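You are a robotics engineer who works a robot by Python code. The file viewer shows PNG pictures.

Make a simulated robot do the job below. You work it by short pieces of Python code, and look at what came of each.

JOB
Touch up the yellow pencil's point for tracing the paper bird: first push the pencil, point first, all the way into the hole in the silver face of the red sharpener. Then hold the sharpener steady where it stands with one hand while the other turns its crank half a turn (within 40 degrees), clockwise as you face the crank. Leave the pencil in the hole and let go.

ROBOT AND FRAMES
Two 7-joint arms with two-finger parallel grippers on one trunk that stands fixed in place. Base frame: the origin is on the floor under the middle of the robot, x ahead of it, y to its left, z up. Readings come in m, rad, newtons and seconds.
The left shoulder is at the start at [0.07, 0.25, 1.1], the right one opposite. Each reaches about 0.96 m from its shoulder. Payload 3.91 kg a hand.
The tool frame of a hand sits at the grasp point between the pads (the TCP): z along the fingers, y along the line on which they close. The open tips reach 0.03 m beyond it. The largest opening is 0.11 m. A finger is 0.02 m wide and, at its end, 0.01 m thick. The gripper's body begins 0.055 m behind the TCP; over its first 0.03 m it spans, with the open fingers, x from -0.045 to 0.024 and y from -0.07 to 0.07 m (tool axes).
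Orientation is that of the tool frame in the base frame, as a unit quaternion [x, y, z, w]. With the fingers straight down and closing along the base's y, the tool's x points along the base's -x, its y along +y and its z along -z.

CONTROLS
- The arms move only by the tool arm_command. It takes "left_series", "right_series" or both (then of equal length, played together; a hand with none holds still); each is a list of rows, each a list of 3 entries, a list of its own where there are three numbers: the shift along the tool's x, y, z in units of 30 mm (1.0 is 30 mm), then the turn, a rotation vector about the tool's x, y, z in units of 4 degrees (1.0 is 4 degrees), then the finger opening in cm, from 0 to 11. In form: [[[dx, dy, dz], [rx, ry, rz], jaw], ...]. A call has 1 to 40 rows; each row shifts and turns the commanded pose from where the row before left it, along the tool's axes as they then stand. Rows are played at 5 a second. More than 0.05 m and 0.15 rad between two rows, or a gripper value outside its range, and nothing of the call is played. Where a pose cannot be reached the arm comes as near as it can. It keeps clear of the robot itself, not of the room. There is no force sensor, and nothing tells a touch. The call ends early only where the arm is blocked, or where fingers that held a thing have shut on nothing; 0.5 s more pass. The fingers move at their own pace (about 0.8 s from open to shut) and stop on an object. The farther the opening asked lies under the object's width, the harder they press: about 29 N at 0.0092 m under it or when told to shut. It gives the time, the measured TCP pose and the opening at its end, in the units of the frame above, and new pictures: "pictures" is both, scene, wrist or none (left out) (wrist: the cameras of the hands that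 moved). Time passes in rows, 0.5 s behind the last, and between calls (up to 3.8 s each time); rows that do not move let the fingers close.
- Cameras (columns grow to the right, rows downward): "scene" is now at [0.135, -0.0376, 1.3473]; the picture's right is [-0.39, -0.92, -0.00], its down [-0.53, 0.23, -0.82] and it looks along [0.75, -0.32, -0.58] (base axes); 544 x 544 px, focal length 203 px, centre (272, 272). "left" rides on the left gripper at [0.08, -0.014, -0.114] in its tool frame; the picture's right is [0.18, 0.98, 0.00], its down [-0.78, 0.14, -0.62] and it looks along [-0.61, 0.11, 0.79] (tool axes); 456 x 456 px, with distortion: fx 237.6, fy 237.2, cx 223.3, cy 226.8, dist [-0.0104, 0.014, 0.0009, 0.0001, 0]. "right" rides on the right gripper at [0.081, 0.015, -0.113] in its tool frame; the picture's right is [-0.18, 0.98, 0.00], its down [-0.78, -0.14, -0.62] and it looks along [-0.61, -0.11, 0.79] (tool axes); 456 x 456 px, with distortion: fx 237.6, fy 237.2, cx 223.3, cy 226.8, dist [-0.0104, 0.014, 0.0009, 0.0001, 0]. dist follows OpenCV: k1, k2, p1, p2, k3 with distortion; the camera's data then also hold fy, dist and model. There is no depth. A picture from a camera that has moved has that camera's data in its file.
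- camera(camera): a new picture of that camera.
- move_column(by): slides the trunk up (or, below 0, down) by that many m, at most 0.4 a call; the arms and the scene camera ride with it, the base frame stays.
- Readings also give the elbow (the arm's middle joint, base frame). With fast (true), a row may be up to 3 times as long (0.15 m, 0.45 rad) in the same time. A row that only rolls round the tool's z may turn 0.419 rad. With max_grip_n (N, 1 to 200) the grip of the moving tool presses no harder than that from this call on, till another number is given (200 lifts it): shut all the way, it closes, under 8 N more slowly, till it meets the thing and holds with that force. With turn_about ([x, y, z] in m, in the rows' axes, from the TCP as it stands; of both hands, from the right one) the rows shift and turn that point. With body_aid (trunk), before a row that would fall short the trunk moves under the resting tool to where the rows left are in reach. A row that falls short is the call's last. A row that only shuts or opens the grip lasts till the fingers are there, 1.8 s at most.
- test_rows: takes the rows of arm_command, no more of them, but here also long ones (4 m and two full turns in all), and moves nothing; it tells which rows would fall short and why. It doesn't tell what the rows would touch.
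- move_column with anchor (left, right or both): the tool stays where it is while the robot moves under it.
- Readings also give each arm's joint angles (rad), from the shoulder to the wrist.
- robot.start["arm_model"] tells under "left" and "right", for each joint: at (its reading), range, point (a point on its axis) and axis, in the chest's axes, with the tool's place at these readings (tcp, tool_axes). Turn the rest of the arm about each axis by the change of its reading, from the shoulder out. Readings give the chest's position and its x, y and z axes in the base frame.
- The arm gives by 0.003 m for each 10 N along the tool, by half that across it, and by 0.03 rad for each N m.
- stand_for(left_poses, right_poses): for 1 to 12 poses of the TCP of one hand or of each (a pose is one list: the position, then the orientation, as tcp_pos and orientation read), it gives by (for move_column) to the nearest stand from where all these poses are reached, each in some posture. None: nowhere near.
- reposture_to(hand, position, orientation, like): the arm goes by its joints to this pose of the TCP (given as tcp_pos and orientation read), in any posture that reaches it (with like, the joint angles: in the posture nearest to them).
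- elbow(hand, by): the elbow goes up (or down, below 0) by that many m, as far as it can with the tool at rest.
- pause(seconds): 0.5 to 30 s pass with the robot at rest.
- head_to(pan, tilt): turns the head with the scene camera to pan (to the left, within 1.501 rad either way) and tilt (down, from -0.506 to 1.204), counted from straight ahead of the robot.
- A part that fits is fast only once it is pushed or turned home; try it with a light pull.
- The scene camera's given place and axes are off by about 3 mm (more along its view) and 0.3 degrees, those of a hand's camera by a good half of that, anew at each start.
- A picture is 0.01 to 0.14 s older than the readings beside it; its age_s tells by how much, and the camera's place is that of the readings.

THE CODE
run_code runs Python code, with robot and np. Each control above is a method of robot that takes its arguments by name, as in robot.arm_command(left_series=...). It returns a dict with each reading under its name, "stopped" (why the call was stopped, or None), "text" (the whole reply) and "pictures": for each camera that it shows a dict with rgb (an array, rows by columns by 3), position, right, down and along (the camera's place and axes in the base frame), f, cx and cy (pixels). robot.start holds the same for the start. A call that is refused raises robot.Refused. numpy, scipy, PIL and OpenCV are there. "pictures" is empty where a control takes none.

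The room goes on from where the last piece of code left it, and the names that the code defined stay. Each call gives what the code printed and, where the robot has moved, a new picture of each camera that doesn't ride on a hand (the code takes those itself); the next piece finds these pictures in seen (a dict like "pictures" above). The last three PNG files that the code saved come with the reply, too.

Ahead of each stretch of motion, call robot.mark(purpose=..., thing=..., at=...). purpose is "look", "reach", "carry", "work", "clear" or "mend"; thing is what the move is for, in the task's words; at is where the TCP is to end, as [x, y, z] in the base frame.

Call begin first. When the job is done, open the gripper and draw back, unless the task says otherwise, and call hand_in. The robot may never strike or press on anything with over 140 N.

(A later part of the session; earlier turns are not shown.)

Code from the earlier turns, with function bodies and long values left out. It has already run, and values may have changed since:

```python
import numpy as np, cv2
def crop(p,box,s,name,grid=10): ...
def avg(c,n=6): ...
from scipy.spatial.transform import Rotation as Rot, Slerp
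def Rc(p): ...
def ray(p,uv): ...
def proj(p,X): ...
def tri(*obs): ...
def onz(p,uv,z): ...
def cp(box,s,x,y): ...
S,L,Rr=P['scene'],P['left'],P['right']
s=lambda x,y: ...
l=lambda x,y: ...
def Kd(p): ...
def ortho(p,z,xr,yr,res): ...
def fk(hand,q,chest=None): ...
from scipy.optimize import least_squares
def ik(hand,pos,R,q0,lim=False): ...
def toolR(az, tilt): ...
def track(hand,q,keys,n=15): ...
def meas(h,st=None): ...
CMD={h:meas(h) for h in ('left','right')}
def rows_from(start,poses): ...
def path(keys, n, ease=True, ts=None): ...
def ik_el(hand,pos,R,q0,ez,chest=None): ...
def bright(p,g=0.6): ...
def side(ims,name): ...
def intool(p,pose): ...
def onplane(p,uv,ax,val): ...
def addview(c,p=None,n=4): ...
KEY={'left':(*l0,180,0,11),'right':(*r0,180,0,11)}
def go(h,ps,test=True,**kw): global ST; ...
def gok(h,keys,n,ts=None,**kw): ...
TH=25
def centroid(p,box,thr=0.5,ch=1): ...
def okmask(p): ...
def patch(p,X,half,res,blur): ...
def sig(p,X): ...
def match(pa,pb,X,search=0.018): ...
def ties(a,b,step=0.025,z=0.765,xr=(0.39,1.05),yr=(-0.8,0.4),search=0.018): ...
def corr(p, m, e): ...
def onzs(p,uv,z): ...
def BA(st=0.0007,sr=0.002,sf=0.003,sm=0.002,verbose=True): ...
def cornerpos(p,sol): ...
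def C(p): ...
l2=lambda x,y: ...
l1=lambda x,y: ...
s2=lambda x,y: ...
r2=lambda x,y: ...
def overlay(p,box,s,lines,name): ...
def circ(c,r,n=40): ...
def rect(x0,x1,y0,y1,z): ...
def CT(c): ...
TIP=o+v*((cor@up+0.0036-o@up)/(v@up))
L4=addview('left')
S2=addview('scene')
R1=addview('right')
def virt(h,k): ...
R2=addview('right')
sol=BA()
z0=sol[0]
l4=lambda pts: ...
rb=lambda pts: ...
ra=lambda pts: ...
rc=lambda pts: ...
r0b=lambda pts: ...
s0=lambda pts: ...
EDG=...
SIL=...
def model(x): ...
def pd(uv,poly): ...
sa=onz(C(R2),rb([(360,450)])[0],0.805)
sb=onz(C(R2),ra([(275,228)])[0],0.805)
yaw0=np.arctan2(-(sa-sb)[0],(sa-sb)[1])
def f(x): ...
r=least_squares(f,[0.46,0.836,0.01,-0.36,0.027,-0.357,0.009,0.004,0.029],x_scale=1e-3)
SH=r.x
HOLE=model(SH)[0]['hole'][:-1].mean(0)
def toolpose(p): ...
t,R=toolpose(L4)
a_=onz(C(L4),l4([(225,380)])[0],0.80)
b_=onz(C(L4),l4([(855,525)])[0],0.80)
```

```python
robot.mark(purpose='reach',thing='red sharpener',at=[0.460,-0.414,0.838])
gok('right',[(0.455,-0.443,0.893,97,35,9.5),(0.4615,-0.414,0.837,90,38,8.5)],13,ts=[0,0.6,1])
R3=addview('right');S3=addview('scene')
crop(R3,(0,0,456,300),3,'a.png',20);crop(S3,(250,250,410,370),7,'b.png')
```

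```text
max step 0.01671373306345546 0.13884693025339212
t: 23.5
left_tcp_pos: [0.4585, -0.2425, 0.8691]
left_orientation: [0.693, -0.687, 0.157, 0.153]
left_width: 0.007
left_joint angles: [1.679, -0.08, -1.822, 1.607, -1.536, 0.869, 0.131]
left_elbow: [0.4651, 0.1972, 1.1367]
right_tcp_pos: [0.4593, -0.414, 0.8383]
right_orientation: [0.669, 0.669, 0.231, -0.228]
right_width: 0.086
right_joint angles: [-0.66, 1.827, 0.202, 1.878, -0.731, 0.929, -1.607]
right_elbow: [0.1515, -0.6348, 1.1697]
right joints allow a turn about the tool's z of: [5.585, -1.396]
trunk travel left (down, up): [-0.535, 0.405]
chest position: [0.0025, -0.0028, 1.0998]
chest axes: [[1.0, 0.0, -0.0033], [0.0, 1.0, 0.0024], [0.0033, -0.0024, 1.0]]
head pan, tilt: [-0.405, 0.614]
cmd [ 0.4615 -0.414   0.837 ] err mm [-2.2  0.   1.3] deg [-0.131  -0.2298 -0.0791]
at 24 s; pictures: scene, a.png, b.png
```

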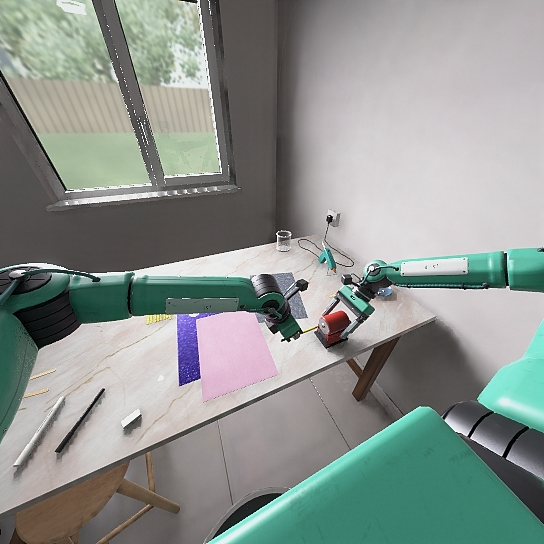

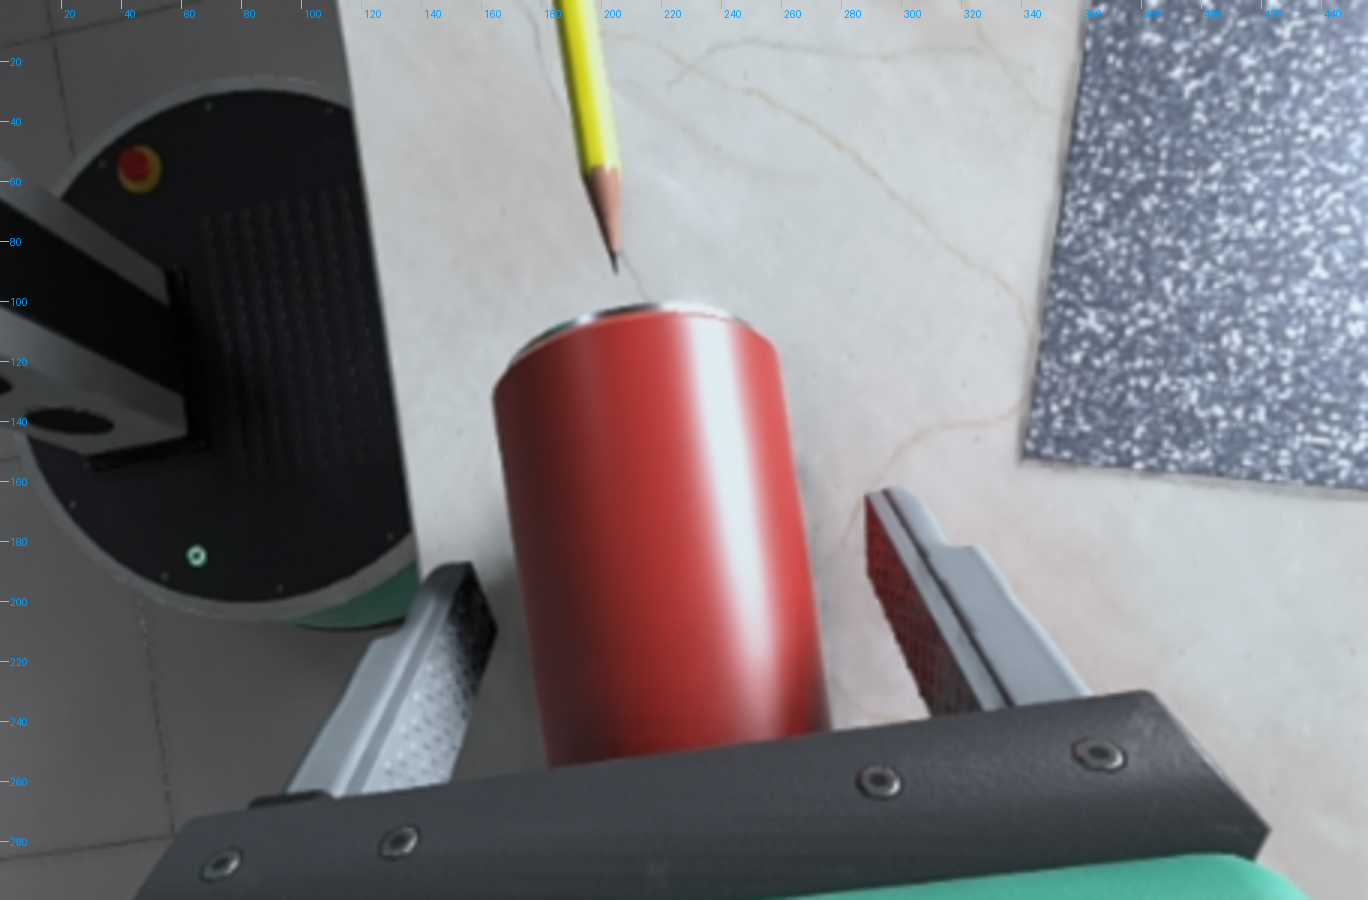

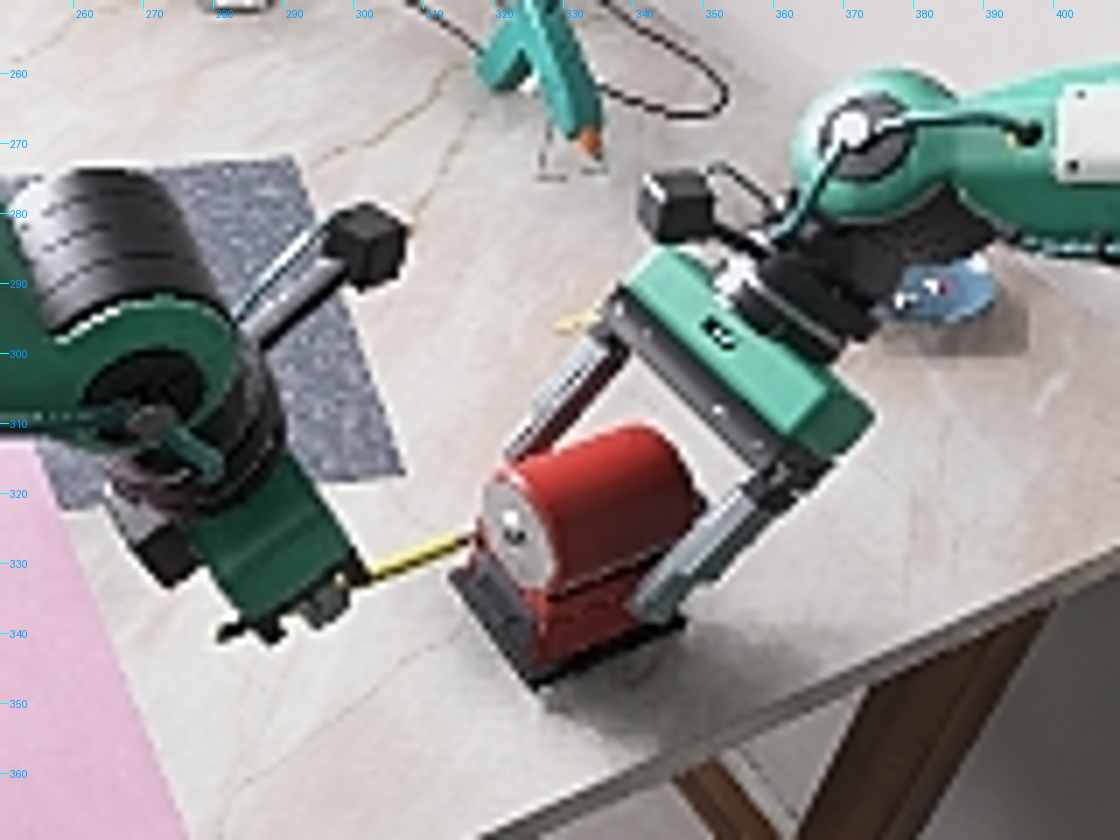

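```python
for a,b in ((R2,R3),(L4,R3),(Rr,R3)): ties(a,b,step=0.012,z=0.76,search=0.01,xr=(0.40,0.72),yr=(-0.5,-0.2))
sol=BA(verbose=False); z0=sol[0]; print(z0,sol[3][R3['id']]*1000)
t,R=toolpose(R3);print('tool',t,R[:,1])
def rededge(p,row,c0,c1):
    a=p['rgb'][row,min(c0,c1):max(c0,c1)+1,1].astype(float)
    g=np.abs(np.diff(a));i=g.argmax();w=g[max(i-1,0):i+2];return (min(c0,c1)+0.5+(np.arange(max(i-1,0),max(i-1,0)+len(w))*w).sum()/w.sum(),row)
def xat(p,uv,r,sg,zc):
    o,v=ray(C(p),uv);k=v[0]/v[2];return o[0]+k*(zc-o[2])-sg*r*np.sqrt(1+k*k), onz(C(p),uv,zc)[1]
for row,c in((140,165),(170,170),(240,180)):uv=rededge(R3,row,c-5,c+5);print(uv,xat(R3,uv,0.029,-1,0.8315))
for row,c in((125,260),(160,265),(200,271)):uv=rededge(R3,row,c-5,c+5);print(uv,xat(R3,uv,0.029,1,0.8315))
print('tip',tri((C(L4),l4([(600,428)])[0]),(C(R2),rb([(917,378)])[0]),(C(R3),cp((0,0),3,617,274))))
M=model(SH)[0]
overlay(R3,(150,45,280,145),9,[M['disc'],M['boss']],'a.png')
```

```text
10 11 35 [0.0027 0.0017]
7 11 11 [0.0024 0.0091]
2 11 24 [0.0027 0.0032]
0.7604154393471827 [ 0.466  -1.3071  0.4378 -1.0454 -0.8555 -0.0388]
tool [ 0.4594 -0.4139  0.8381] [ 1.     -0.0018  0.0046]
(np.float64(164.60526315789474), 140) (np.float64(0.45935861032370645), np.float64(-0.3630175261401484))
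(np.float64(168.82432432432432), 170) (np.float64(0.4593530394610251), np.float64(-0.38218630586704905))
(np.float64(179.7608695652174), 240) (np.float64(0.45997760480375205), np.float64(-0.4267324261733732))
(np.float64(259.4871794871795), 125) (np.float64(0.4592456545690611), np.float64(-0.36478783135596426))
(np.float64(264.5), 160) (np.float64(0.4591772420342265), np.float64(-0.38617944732361265))
(np.float64(271.155737704918), 200) (np.float64(0.4596348967101858), np.float64(-0.4105976925809551))
tip (array([ 0.4601, -0.3439,  0.8419]), [array([0.4, 0.1]), array([ 0., -0.]), array([ 0.4, -0. ])])
at 24 s; pictures: a.png
```

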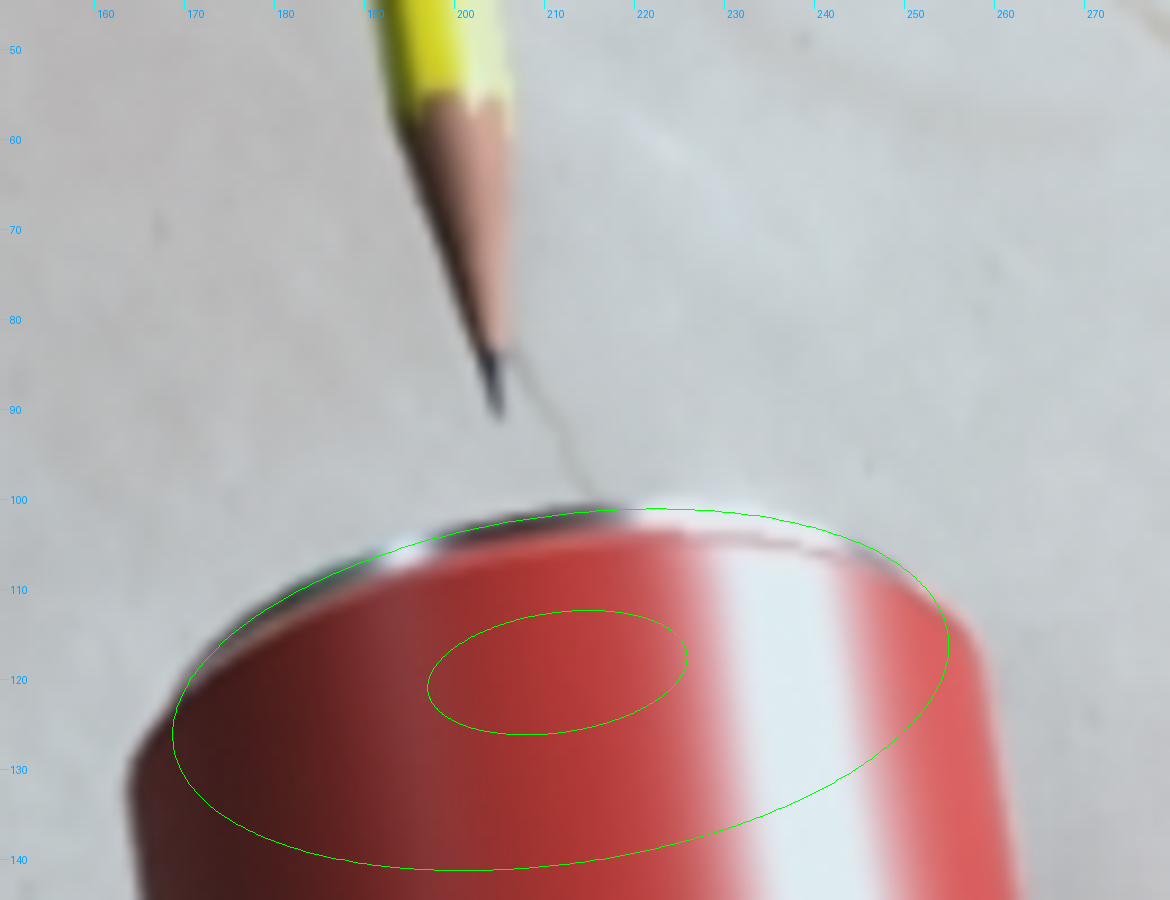

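```python
EDG.append((R3,'disc',[cp((150,45),9,*q) for q in [(210,645),(280,587),(350,553),(480,520),(580,505)]]))
SIL.append((R3,[(164.6,140),(168.8,170),(179.76,240),(259.5,125),(264.5,160),(271.15,200)]))
r=least_squares(f,SH,x_scale=1e-3);SH=r.x;print(SH,np.degrees(SH[2]),np.sqrt((r.fun**2).mean()))
HOLE=model(SH)[0]['hole'][:-1].mean(0);print('hole',HOLE)
t,R=toolpose(L4);print('tip by hand',t+R@TIP,'dir',R@np.array([np.cos(np.radians(TH)),0,np.sin(np.radians(TH))]))
a_=onz(C(L4),(249.4,42.3),0.842);b_=onz(C(L4),(228.3,170),0.842);print('pencil dir',(a_-b_)/np.linalg.norm(a_-b_))
def jaw(h,w,**kw):
    r=go(h,[(*CMD[h],w)],test=False,**kw);KEY[h]=(*KEY[h][:5],w);return r
jaw('right',0,max_grip_n=25)
L5=addview('left');R4=addview('right')
side([crop(L4,(190,0,310,100),6,'a.png'),crop(L5,(190,0,310,100),6,'a.png')],'a.png');crop(R4,(100,0,360,280),3,'b.png',20)
```

```text
[ 0.4598  0.8323 -0.0038 -0.359   0.0263 -0.3559  0.0089  0.0044  0.0287] -0.21676514254485904 0.45038551238155294
hole [ 0.4598 -0.3559  0.8323]
tip by hand [ 0.4609 -0.3436  0.8427] dir [ 0.0121 -0.9999  0.0076]
pencil dir [ 0.0163 -0.9999  0.    ]
max step 0.0 0.0
t: 25.1
left_tcp_pos: [0.4586, -0.2425, 0.869]
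left_orientation: [0.693, -0.687, 0.157, 0.153]
left_width: 0.007
left_joint angles: [1.679, -0.08, -1.822, 1.607, -1.534, 0.869, 0.131]
left_elbow: [0.4651, 0.1972, 1.1367]
right_tcp_pos: [0.4595, -0.4139, 0.8379]
right_orientation: [0.669, 0.668, 0.23, -0.23]
right_width: 0.0579
right_joint angles: [-0.667, 1.829, 0.208, 1.876, -0.726, 0.93, -1.611]
right_elbow: [0.1528, -0.6362, 1.1696]
right joints allow a turn about the tool's z of: [5.585, -1.396]
trunk travel left (down, up): [-0.535, 0.405]
chest position: [0.0026, -0.0027, 1.0998]
chest axes: [[1.0, 0.0, -0.0034], [0.0, 1.0, 0.0024], [0.0034, -0.0024, 1.0]]
head pan, tilt: [-0.405, 0.614]
cmd [ 0.4615 -0.414   0.837 ] err mm [-2.   0.1  0.9] deg [-0.028   0.0264 -0.0766]
at 25 s; pictures: scene, a.png, b.png
```

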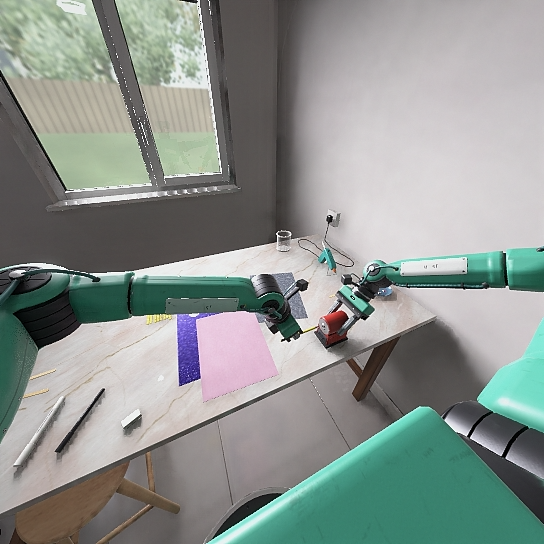

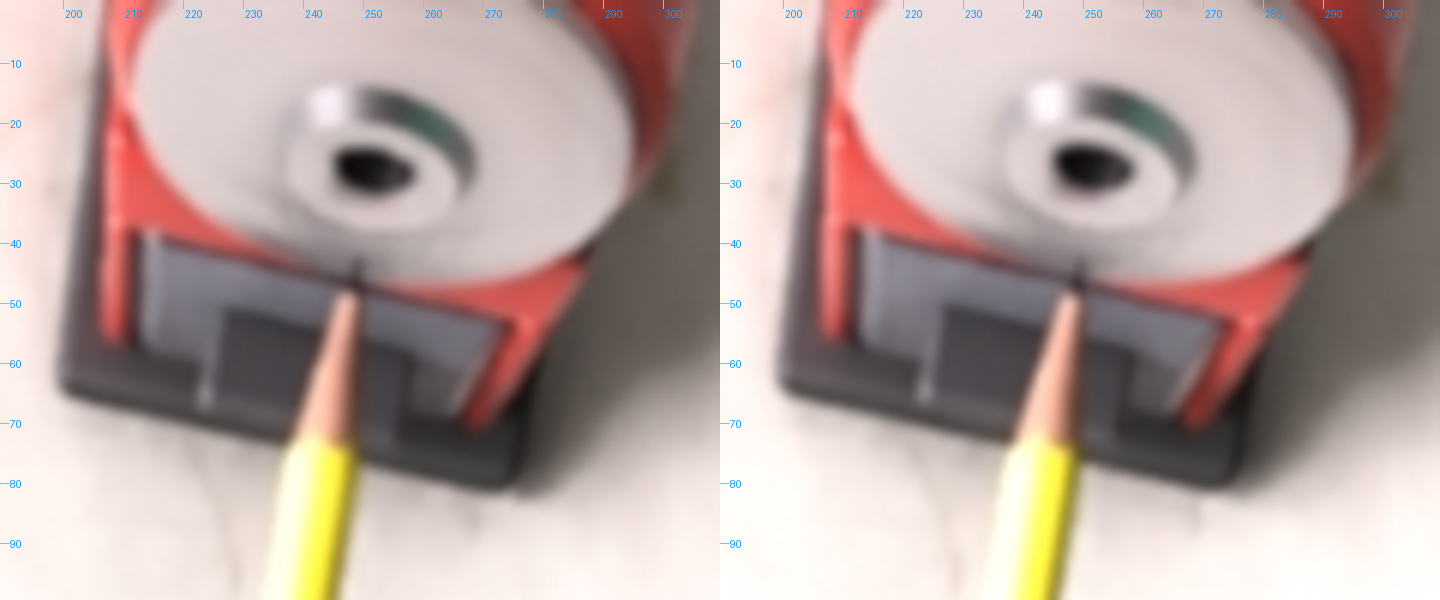

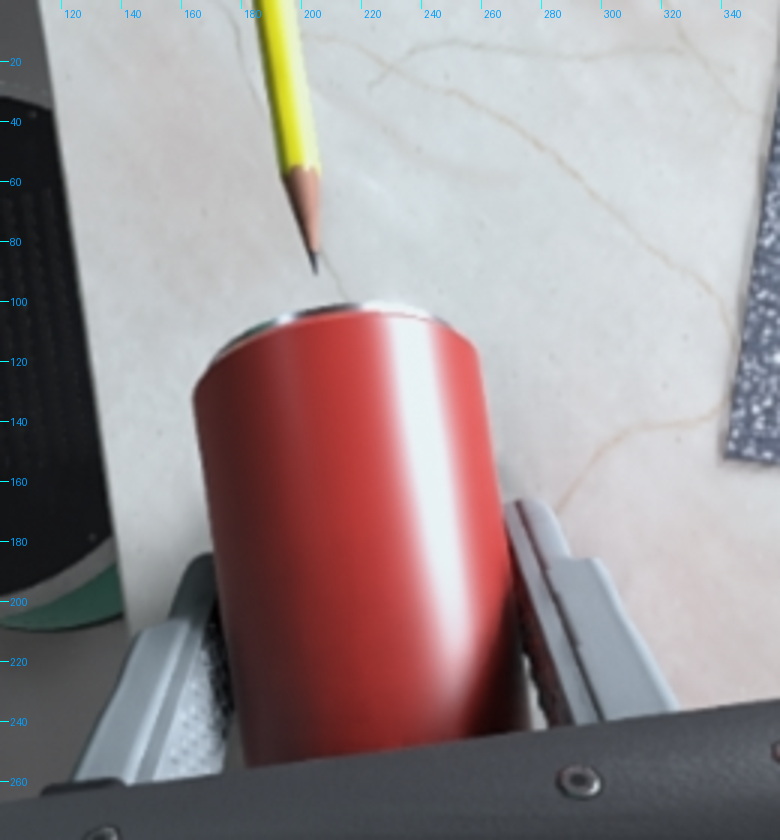

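```python
tipc=CMD['left'][0]+CMD['left'][1]@TIP+np.array([-0.0003,-0.0115,-0.0098])
AZ=269.85;TH2=24.6;p1=tipc-toolR(AZ,TH2)@TIP
robot.mark(purpose='carry',thing='yellow pencil',at=p1.tolist())
k=KEY['left']
gok('left',[(p1[0],p1[1]+0.005,p1[2]+0.001,AZ,TH2,0),(*p1,AZ,TH2,0)],5,max_grip_n=16)
L6=addview('left');R5=addview('right');S4=addview('scene')
crop(L6,(200,0,310,100),10,'a.png');side([crop(R5,(150,30,280,150),5,'b.png'),crop(S4,(295,300,345,350),12,'b.png')],'b.png')
```

```text
max step 0.005184313859080284 0.006781064900539262
t: 26.5
left_tcp_pos: [0.4595, -0.2547, 0.8594]
left_orientation: [0.691, -0.69, 0.154, 0.149]
left_width: 0.007
left_joint angles: [1.662, -0.113, -1.829, 1.564, -1.536, 0.873, 0.112]
left_elbow: [0.4649, 0.1844, 1.1308]
right_tcp_pos: [0.4597, -0.414, 0.8379]
right_orientation: [0.669, 0.668, 0.23, -0.23]
right_width: 0.0579
right_joint angles: [-0.667, 1.829, 0.208, 1.876, -0.726, 0.93, -1.611]
right_elbow: [0.1483, -0.6347, 1.1709]
left joints allow a turn about the tool's z of: [2.967, -2.967]
trunk travel left (down, up): [-0.535, 0.405]
chest position: [0.0027, -0.0029, 1.0998]
chest axes: [[1.0, 0.0, -0.0034], [0.0, 1.0, 0.0025], [0.0034, -0.0025, 1.0]]
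head pan, tilt: [-0.405, 0.614]
cmd [ 0.4585 -0.2558  0.8582] err mm [1.009  1.1202 1.1782] deg [-0.1504 -0.3785  0.3155]
at 27 s; pictures: scene, a.png, b.png
```

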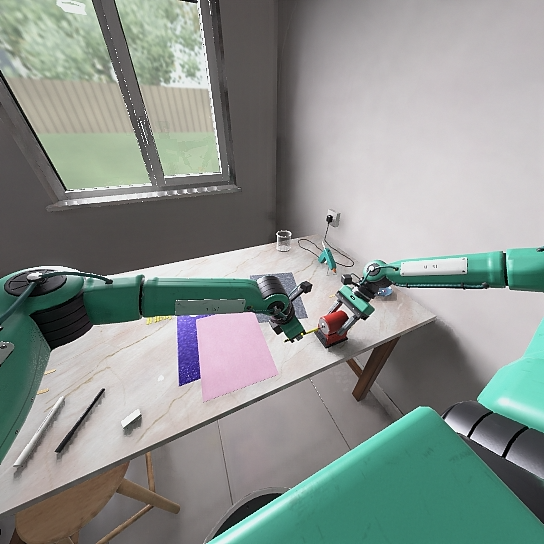

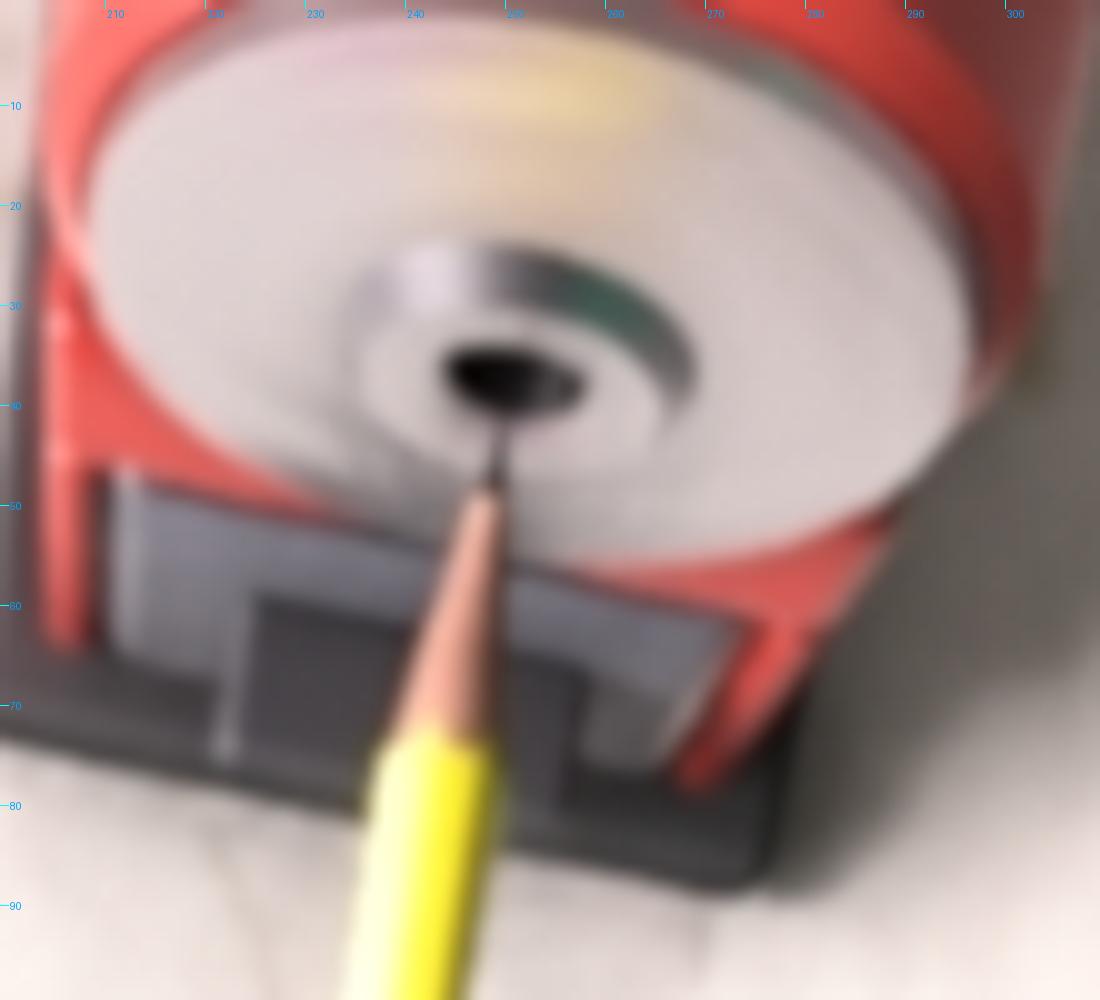

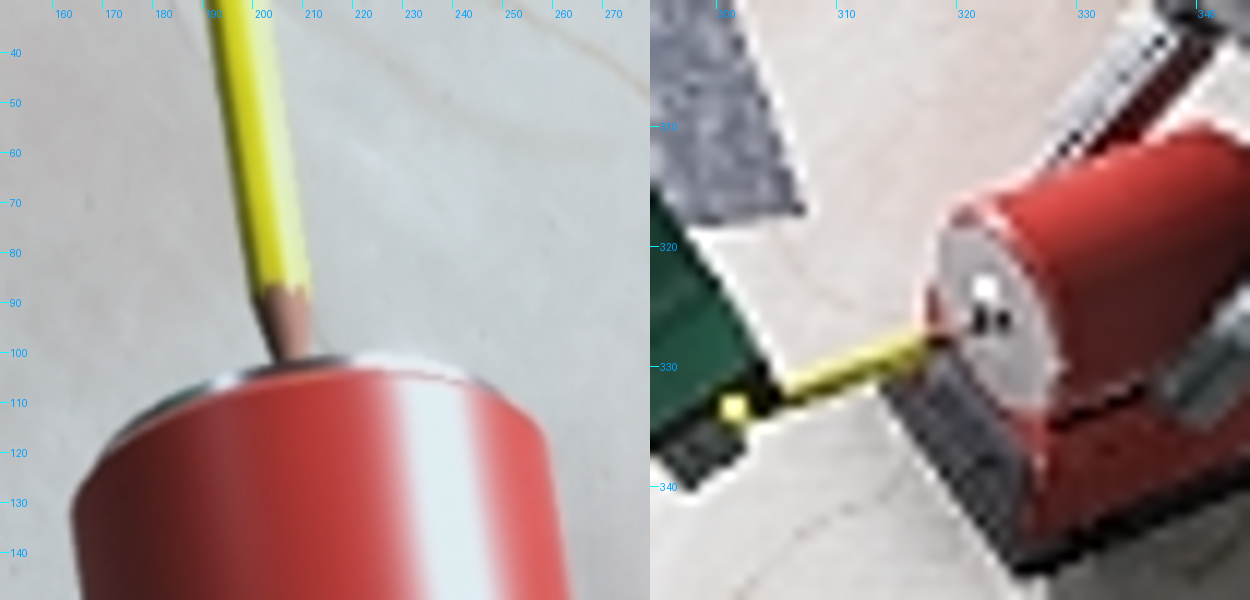

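```python
for a,b in ((L4,L6),(L4,L5),(R3,R5),(R3,R4),(L6,R5)): ties(a,b,step=0.016,z=0.76,search=0.01,xr=(0.49,0.72),yr=(-0.5,-0.2))
sol=BA(verbose=False); z0=sol[0]
for p in (L4,L5,L6,R3,R4,R5): print(p['id'],np.round(sol[3][p['id']]*1000,1))
l6=lambda pts:[cp((200,0),10,*q) for q in pts]
EDG.append((L6,'disc',l6([(88,220),(120,130),(220,57),(400,18),(600,45),(780,115),(900,210),(972,340),(950,440),(860,520),(740,560),(620,570),(350,515),(220,440),(120,340)])))
EDG.append((L6,'boss',l6([(362,370),(390,430),(450,468),(560,483),(630,465),(666,415),(630,355),(560,317),(480,303),(410,315)])))
r=least_squares(f,SH,x_scale=1e-3);SH=r.x;print(SH,np.degrees(SH[2]),np.sqrt((r.fun**2).mean()))
HOLE=model(SH)[0]['hole'][:-1].mean(0);print('hole',HOLE)
PD=np.array([np.cos(np.radians(TH)),0,np.sin(np.radians(TH))])
T4=tri((C(L4),(249.6,42)),(C(R2),rb([(917,378)])[0]),(C(R3),(205,91.5)));print(T4)
t,R=toolpose(L4);TIP2=R.T@(T4[0]-t);print(TIP,TIP2)
t,R=toolpose(L6);tp=t+R@TIP2;print('tip now',tp,R@PD,'tip-hole mm',(tp-HOLE)*1000)
print('shoulder before',tri((C(L4),(243.4,72.3)),(C(R3),(198.8,55))))
print('shoulder now',tri((C(L6),(243.4,72.3)),(C(R5),(205.3,86.7))))
M=model(SH)[0];ax=np.array([HOLE,HOLE+[0,0.08,0]])
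overlay(L6,(200,0,310,100),10,[M['disc'],M['boss'],M['hole'],ax],'a.png')
side([overlay(R3,(180,40,230,110),12,[M['disc'],ax],'b.png'),overlay(R5,(180,40,230,110),12,[M['disc'],ax],'b.png')],'b.png')
overlay(S4,(295,305,340,345),22,[M['disc'],M['hole'],ax],'c.png')
```

```text
7 15 72 [0.0024 0.0005]
7 13 78 [0.0001 0.0002]
11 16 51 [ 0.0003 -0.0015]
11 14 52 [ 0.0002 -0.0015]
15 16 36 [0.0004 0.0086]
7 [ 0.4 -0.1  0.6  1.   0.7  2.8]
13 [ 0.2  0.   0.5  0.  -0.3  2.2]
15 [-1.2 -0.1  0.1  0.1  2.2  1.7]
11 [ 0.6 -1.2  0.1 -1.4  0.2 -0.4]
14 [ 0.  -0.3  0.4 -0.1 -0.5 -0.4]
16 [ 0.2 -0.3  0.5 -0.2  0.4 -0.2]
[ 0.4599  0.8319 -0.0054 -0.3586  0.026  -0.3557  0.009   0.0045  0.0288] -0.30977847082251564 0.5539619854526615
hole [ 0.4599 -0.3557  0.8319]
(array([ 0.4602, -0.3439,  0.8417]), [array([0.4, 0.1]), array([-0.2,  0.1]), array([ 0.4, -0.4])])
[ 0.0781 -0.001   0.0666] [ 0.0781 -0.0001  0.0673]
tip now [ 0.4601 -0.355   0.8301] [ 0.0036 -1.     -0.0018] tip-hole mm [ 0.1904  0.728  -1.745 ]
shoulder before (array([ 0.4605, -0.3257,  0.8458]), [array([1.1, 0.2]), array([ 1.2, -0.2])])
shoulder now (array([ 0.4607, -0.3369,  0.8342]), [array([1. , 0.2]), array([ 1. , -0.2])])
at 27 s; pictures: a.png, b.png, c.png
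```

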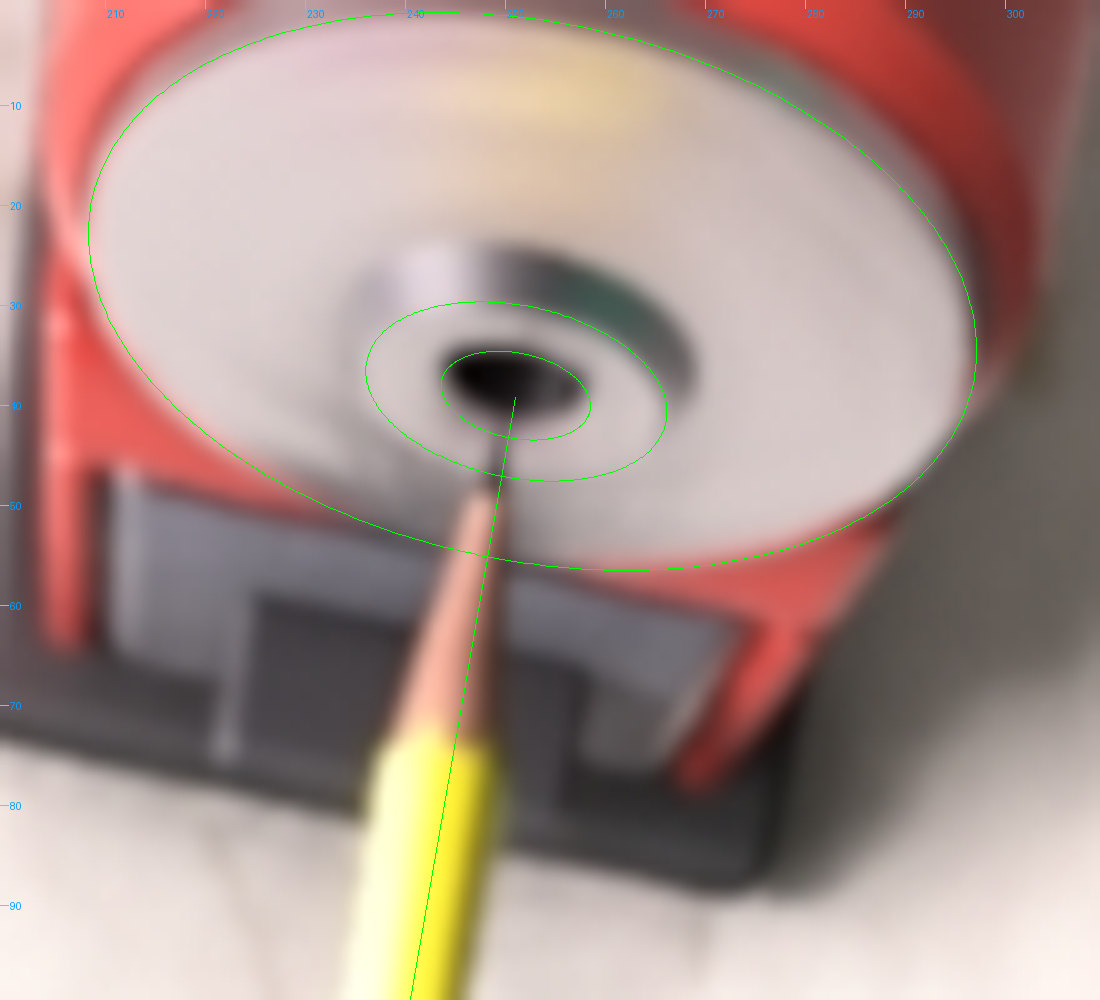

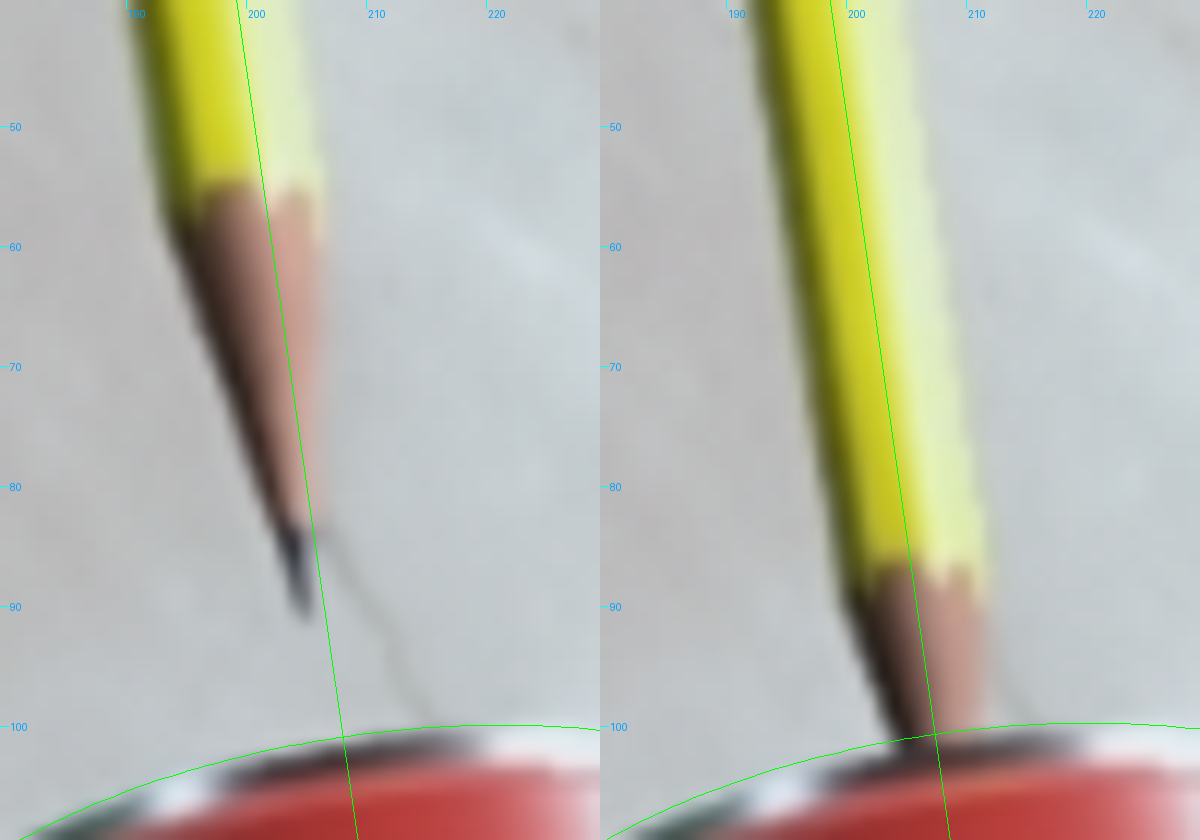

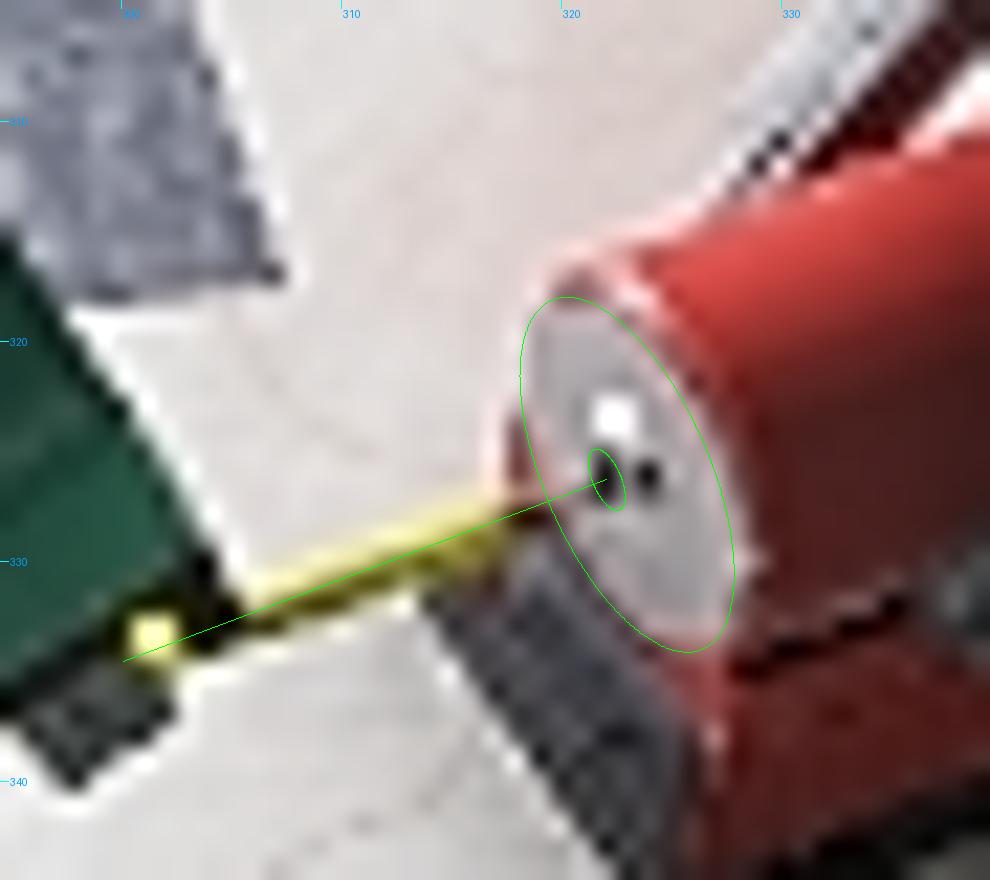

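```python
k=np.array(KEY['left']);Y_MOUTH=k[1]-0.001
robot.mark(purpose='work',thing='yellow pencil',at=[k[0],k[1]-0.04,k[2]+0.001])
gok('left',[tuple(k+[-0.0004,-0.003,0.0013,0,0,0]),tuple(k+[-0.0004,-0.031,0.0013,0,0,0])],9,max_grip_n=12)
def look2():
    a=addview('left');b=addview('right');s_=addview('scene')
    side([crop(a,(160,0,340,260),3,'a.png',20),crop(b,(120,0,310,260),3,'a.png',20)],'a.png');crop(s_,(265,265,385,365),8,'b.png');return a,b,s_
L7,R6,S5=look2()
```

```text
max step 0.005515888328465223 0.0
t: 28.5
left_tcp_pos: [0.4589, -0.2844, 0.8609]
left_orientation: [0.691, -0.69, 0.154, 0.149]
left_width: 0.007
left_joint angles: [1.649, -0.187, -1.815, 1.475, -1.518, 0.89, 0.094]
left_elbow: [0.4556, 0.1562, 1.1236]
right_tcp_pos: [0.4597, -0.414, 0.8379]
right_orientation: [0.668, 0.669, 0.23, -0.23]
right_width: 0.0579
right_joint angles: [-0.667, 1.829, 0.208, 1.876, -0.726, 0.93, -1.611]
right_elbow: [0.1539, -0.6336, 1.1685]
left joints allow a turn about the tool's z of: [2.967, -2.967]
trunk travel left (down, up): [-0.535, 0.405]
chest position: [0.0027, -0.0031, 1.0998]
chest axes: [[1.0, 0.0, -0.0035], [0.0, 1.0, 0.0027], [0.0035, -0.0027, 1.0]]
head pan, tilt: [-0.405, 0.614]
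cmd [ 0.4581 -0.2868  0.8595] err mm [0.809  2.4202 1.3782] deg [-0.1504 -0.3785  0.3155]
at 29 s; pictures: scene, a.png, b.png
```

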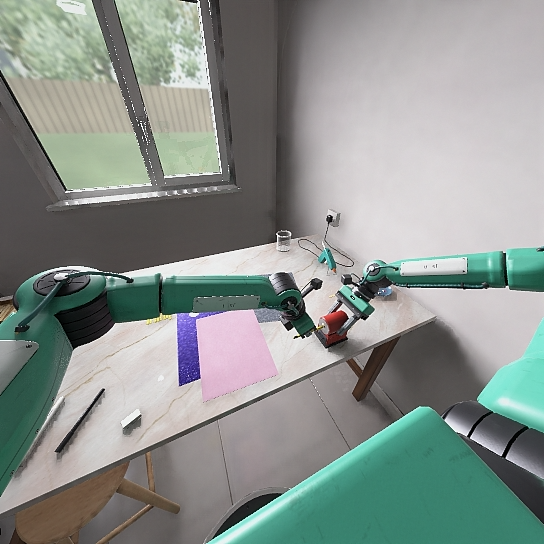

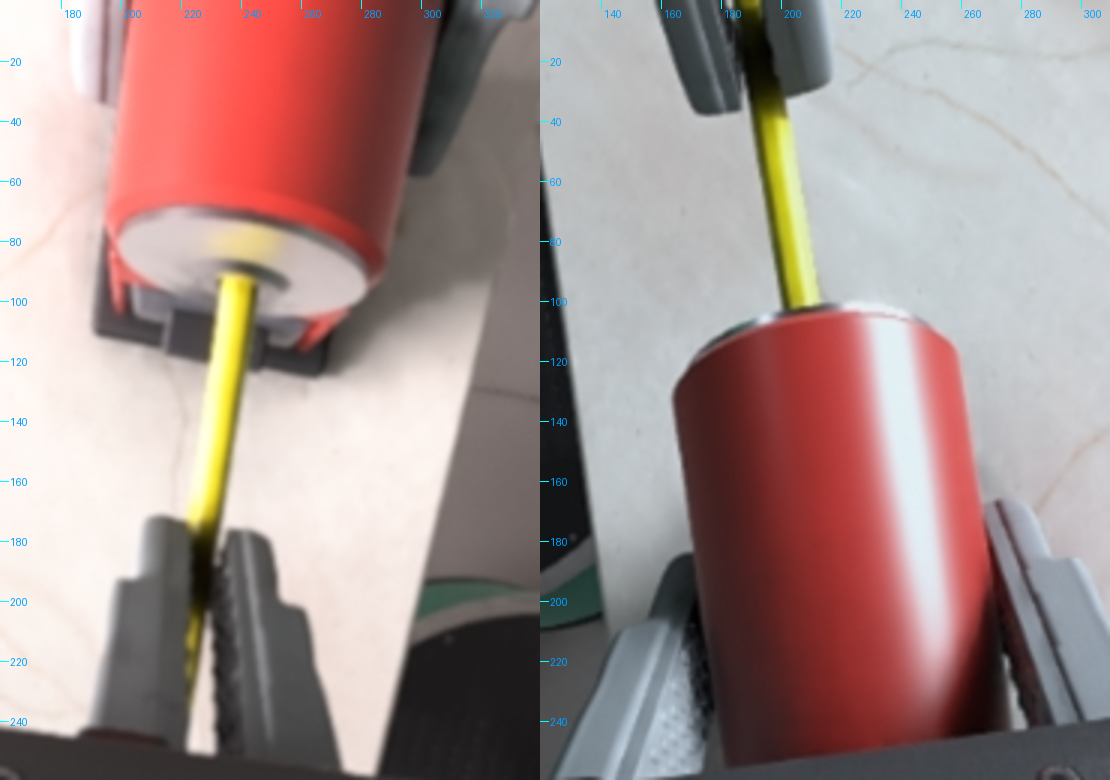

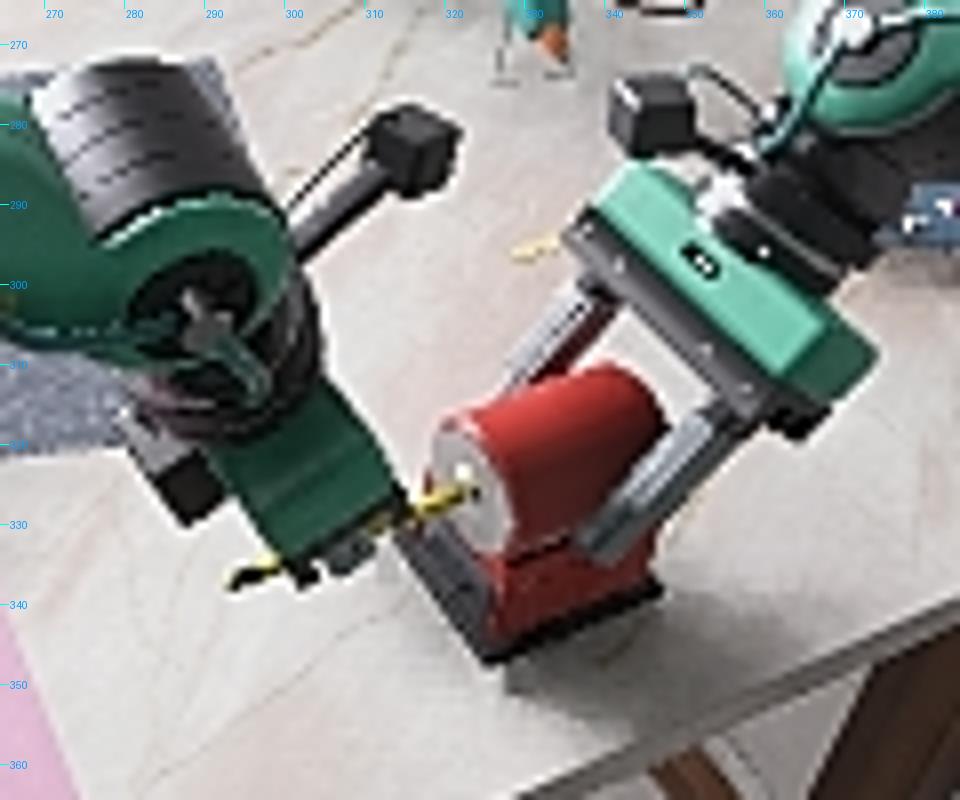

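```python
k=np.array(KEY['left'])
robot.mark(purpose='work',thing='yellow pencil',at=[k[0],k[1]-0.01,k[2]])
gok('left',[tuple(k+[0,-0.010,0,0,0,0])],4)
L8,R7,S6=look2()
side([crop(bright(p),(210,200,240,256),12,'c.png') for p in (L6,L7,L8)],'c.png')
```

```text
max step 0.0035416666666666656 0.0
t: 29.5
left_tcp_pos: [0.4588, -0.2955, 0.8605]
left_orientation: [0.692, -0.689, 0.154, 0.148]
left_width: 0.007
left_joint angles: [1.644, -0.211, -1.81, 1.445, -1.513, 0.895, 0.087]
left_elbow: [0.4529, 0.1489, 1.124]
right_tcp_pos: [0.4598, -0.414, 0.8379]
right_orientation: [0.668, 0.669, 0.23, -0.23]
right_width: 0.0579
right_joint angles: [-0.667, 1.829, 0.208, 1.876, -0.726, 0.93, -1.611]
right_elbow: [0.1539, -0.6336, 1.1685]
left joints allow a turn about the tool's z of: [2.967, -2.967]
trunk travel left (down, up): [-0.535, 0.405]
chest position: [0.0027, -0.0032, 1.0998]
chest axes: [[1.0, 0.0, -0.0035], [0.0, 1.0, 0.0028], [0.0035, -0.0028, 1.0]]
head pan, tilt: [-0.405, 0.614]
cmd [ 0.4581 -0.2968  0.8595] err mm [0.709  1.3202 0.9782] deg [-0.0713 -0.4233  0.4912]
at 30 s; pictures: scene, a.png, b.png, c.png
```

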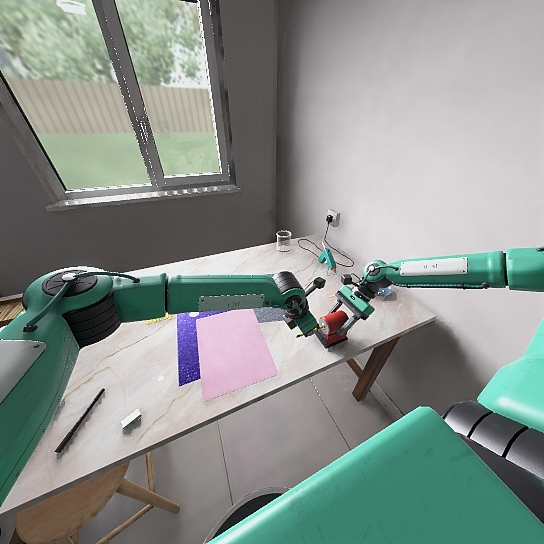

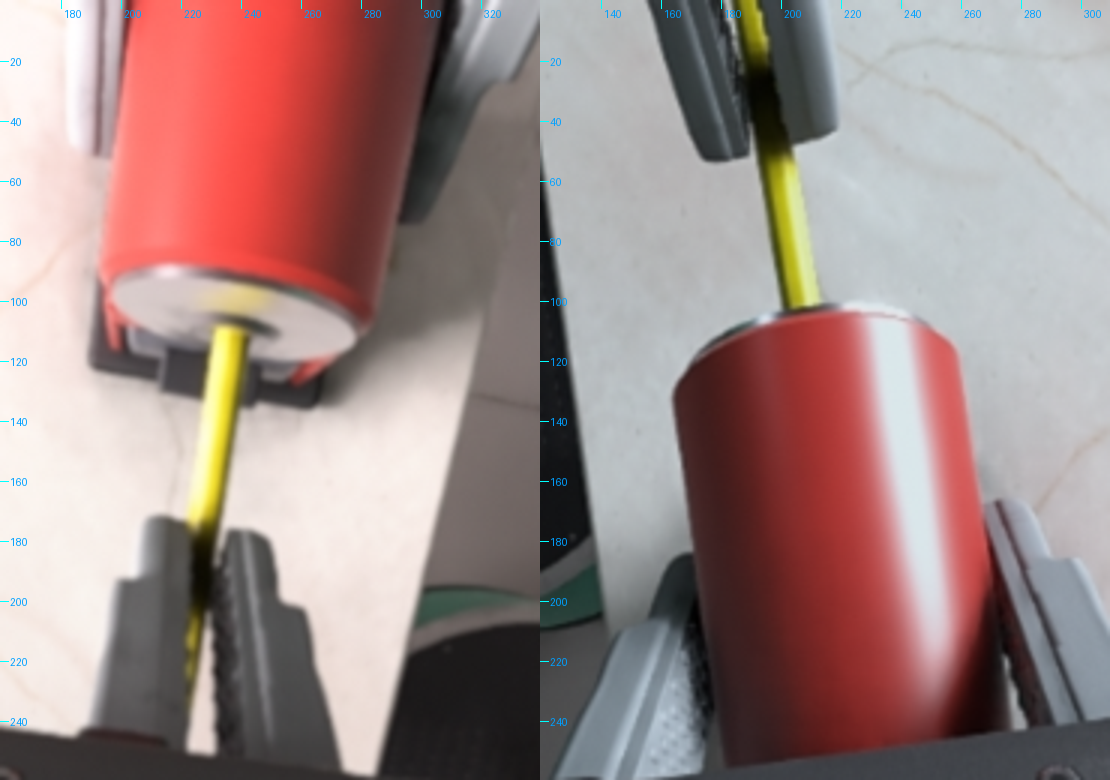

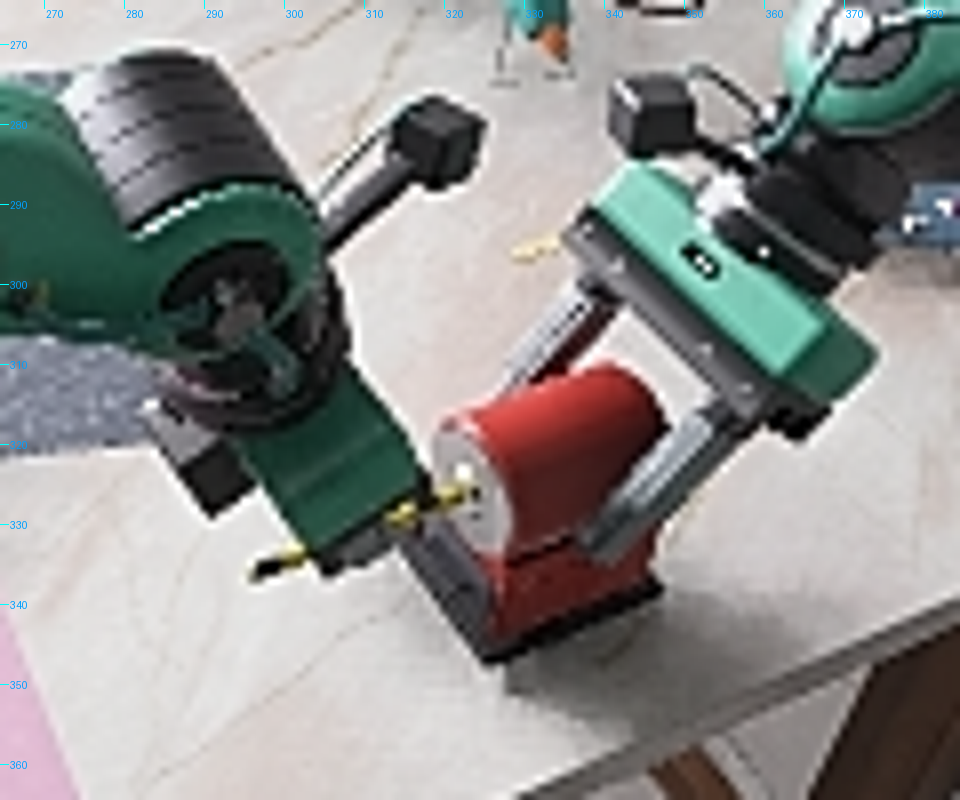

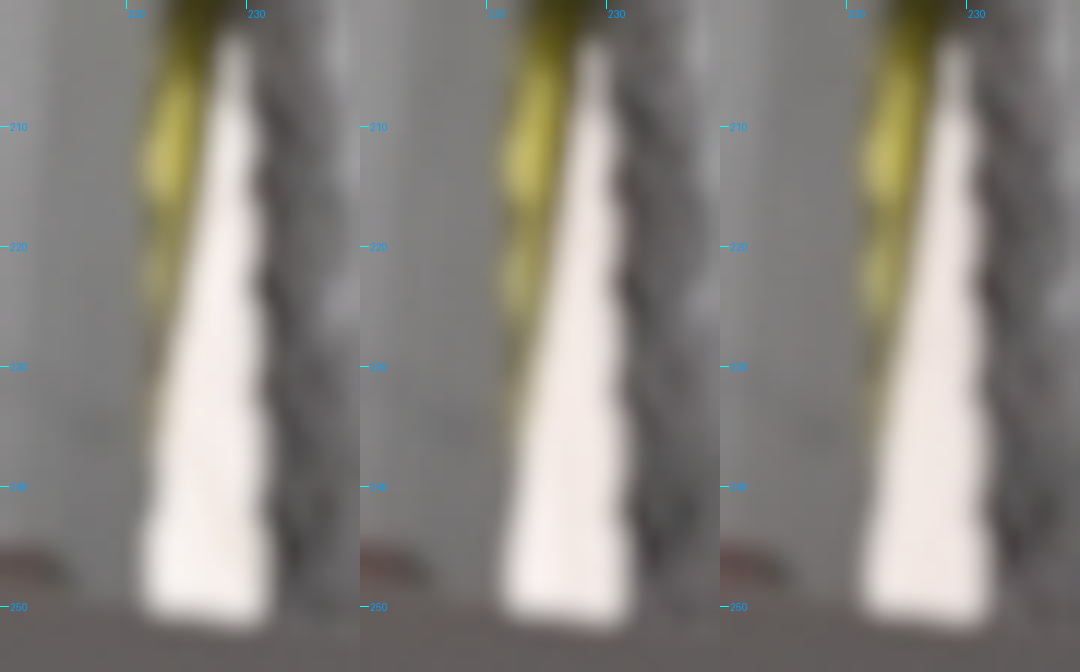

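```python
k=np.array(KEY['left'])
robot.mark(purpose='work',thing='yellow pencil',at=[k[0],k[1]-0.009,k[2]])
gok('left',[tuple(k+[0,-0.009,0,0,0,0])],4)
L9,R8,S7=look2()
side([crop(p,(285,318,328,345),10,'c.png') for p in (S5,S6,S7)],'c.png')
```

```text
max step 0.0031875000000000098 0.0
t: 30.7
left_tcp_pos: [0.4593, -0.3033, 0.8612]
left_orientation: [0.692, -0.689, 0.154, 0.148]
left_width: 0.007
left_joint angles: [1.639, -0.234, -1.808, 1.414, -1.508, 0.901, 0.079]
left_elbow: [0.4563, 0.1377, 1.1185]
right_tcp_pos: [0.4598, -0.4141, 0.8379]
right_orientation: [0.669, 0.669, 0.231, -0.23]
right_width: 0.0579
right_joint angles: [-0.667, 1.829, 0.208, 1.876, -0.726, 0.93, -1.611]
right_elbow: [0.1539, -0.6336, 1.1685]
left joints allow a turn about the tool's z of: [2.967, -2.967]
trunk travel left (down, up): [-0.535, 0.405]
chest position: [0.0028, -0.0031, 1.0998]
chest axes: [[1.0, 0.0, -0.0035], [0.0, 1.0, 0.0028], [0.0035, -0.0028, 1.0]]
head pan, tilt: [-0.405, 0.614]
cmd [ 0.4581 -0.3058  0.8595] err mm [1.209  2.5202 1.6782] deg [-0.0713 -0.4233  0.4912]
at 31 s; pictures: scene, a.png, b.png, c.png
```

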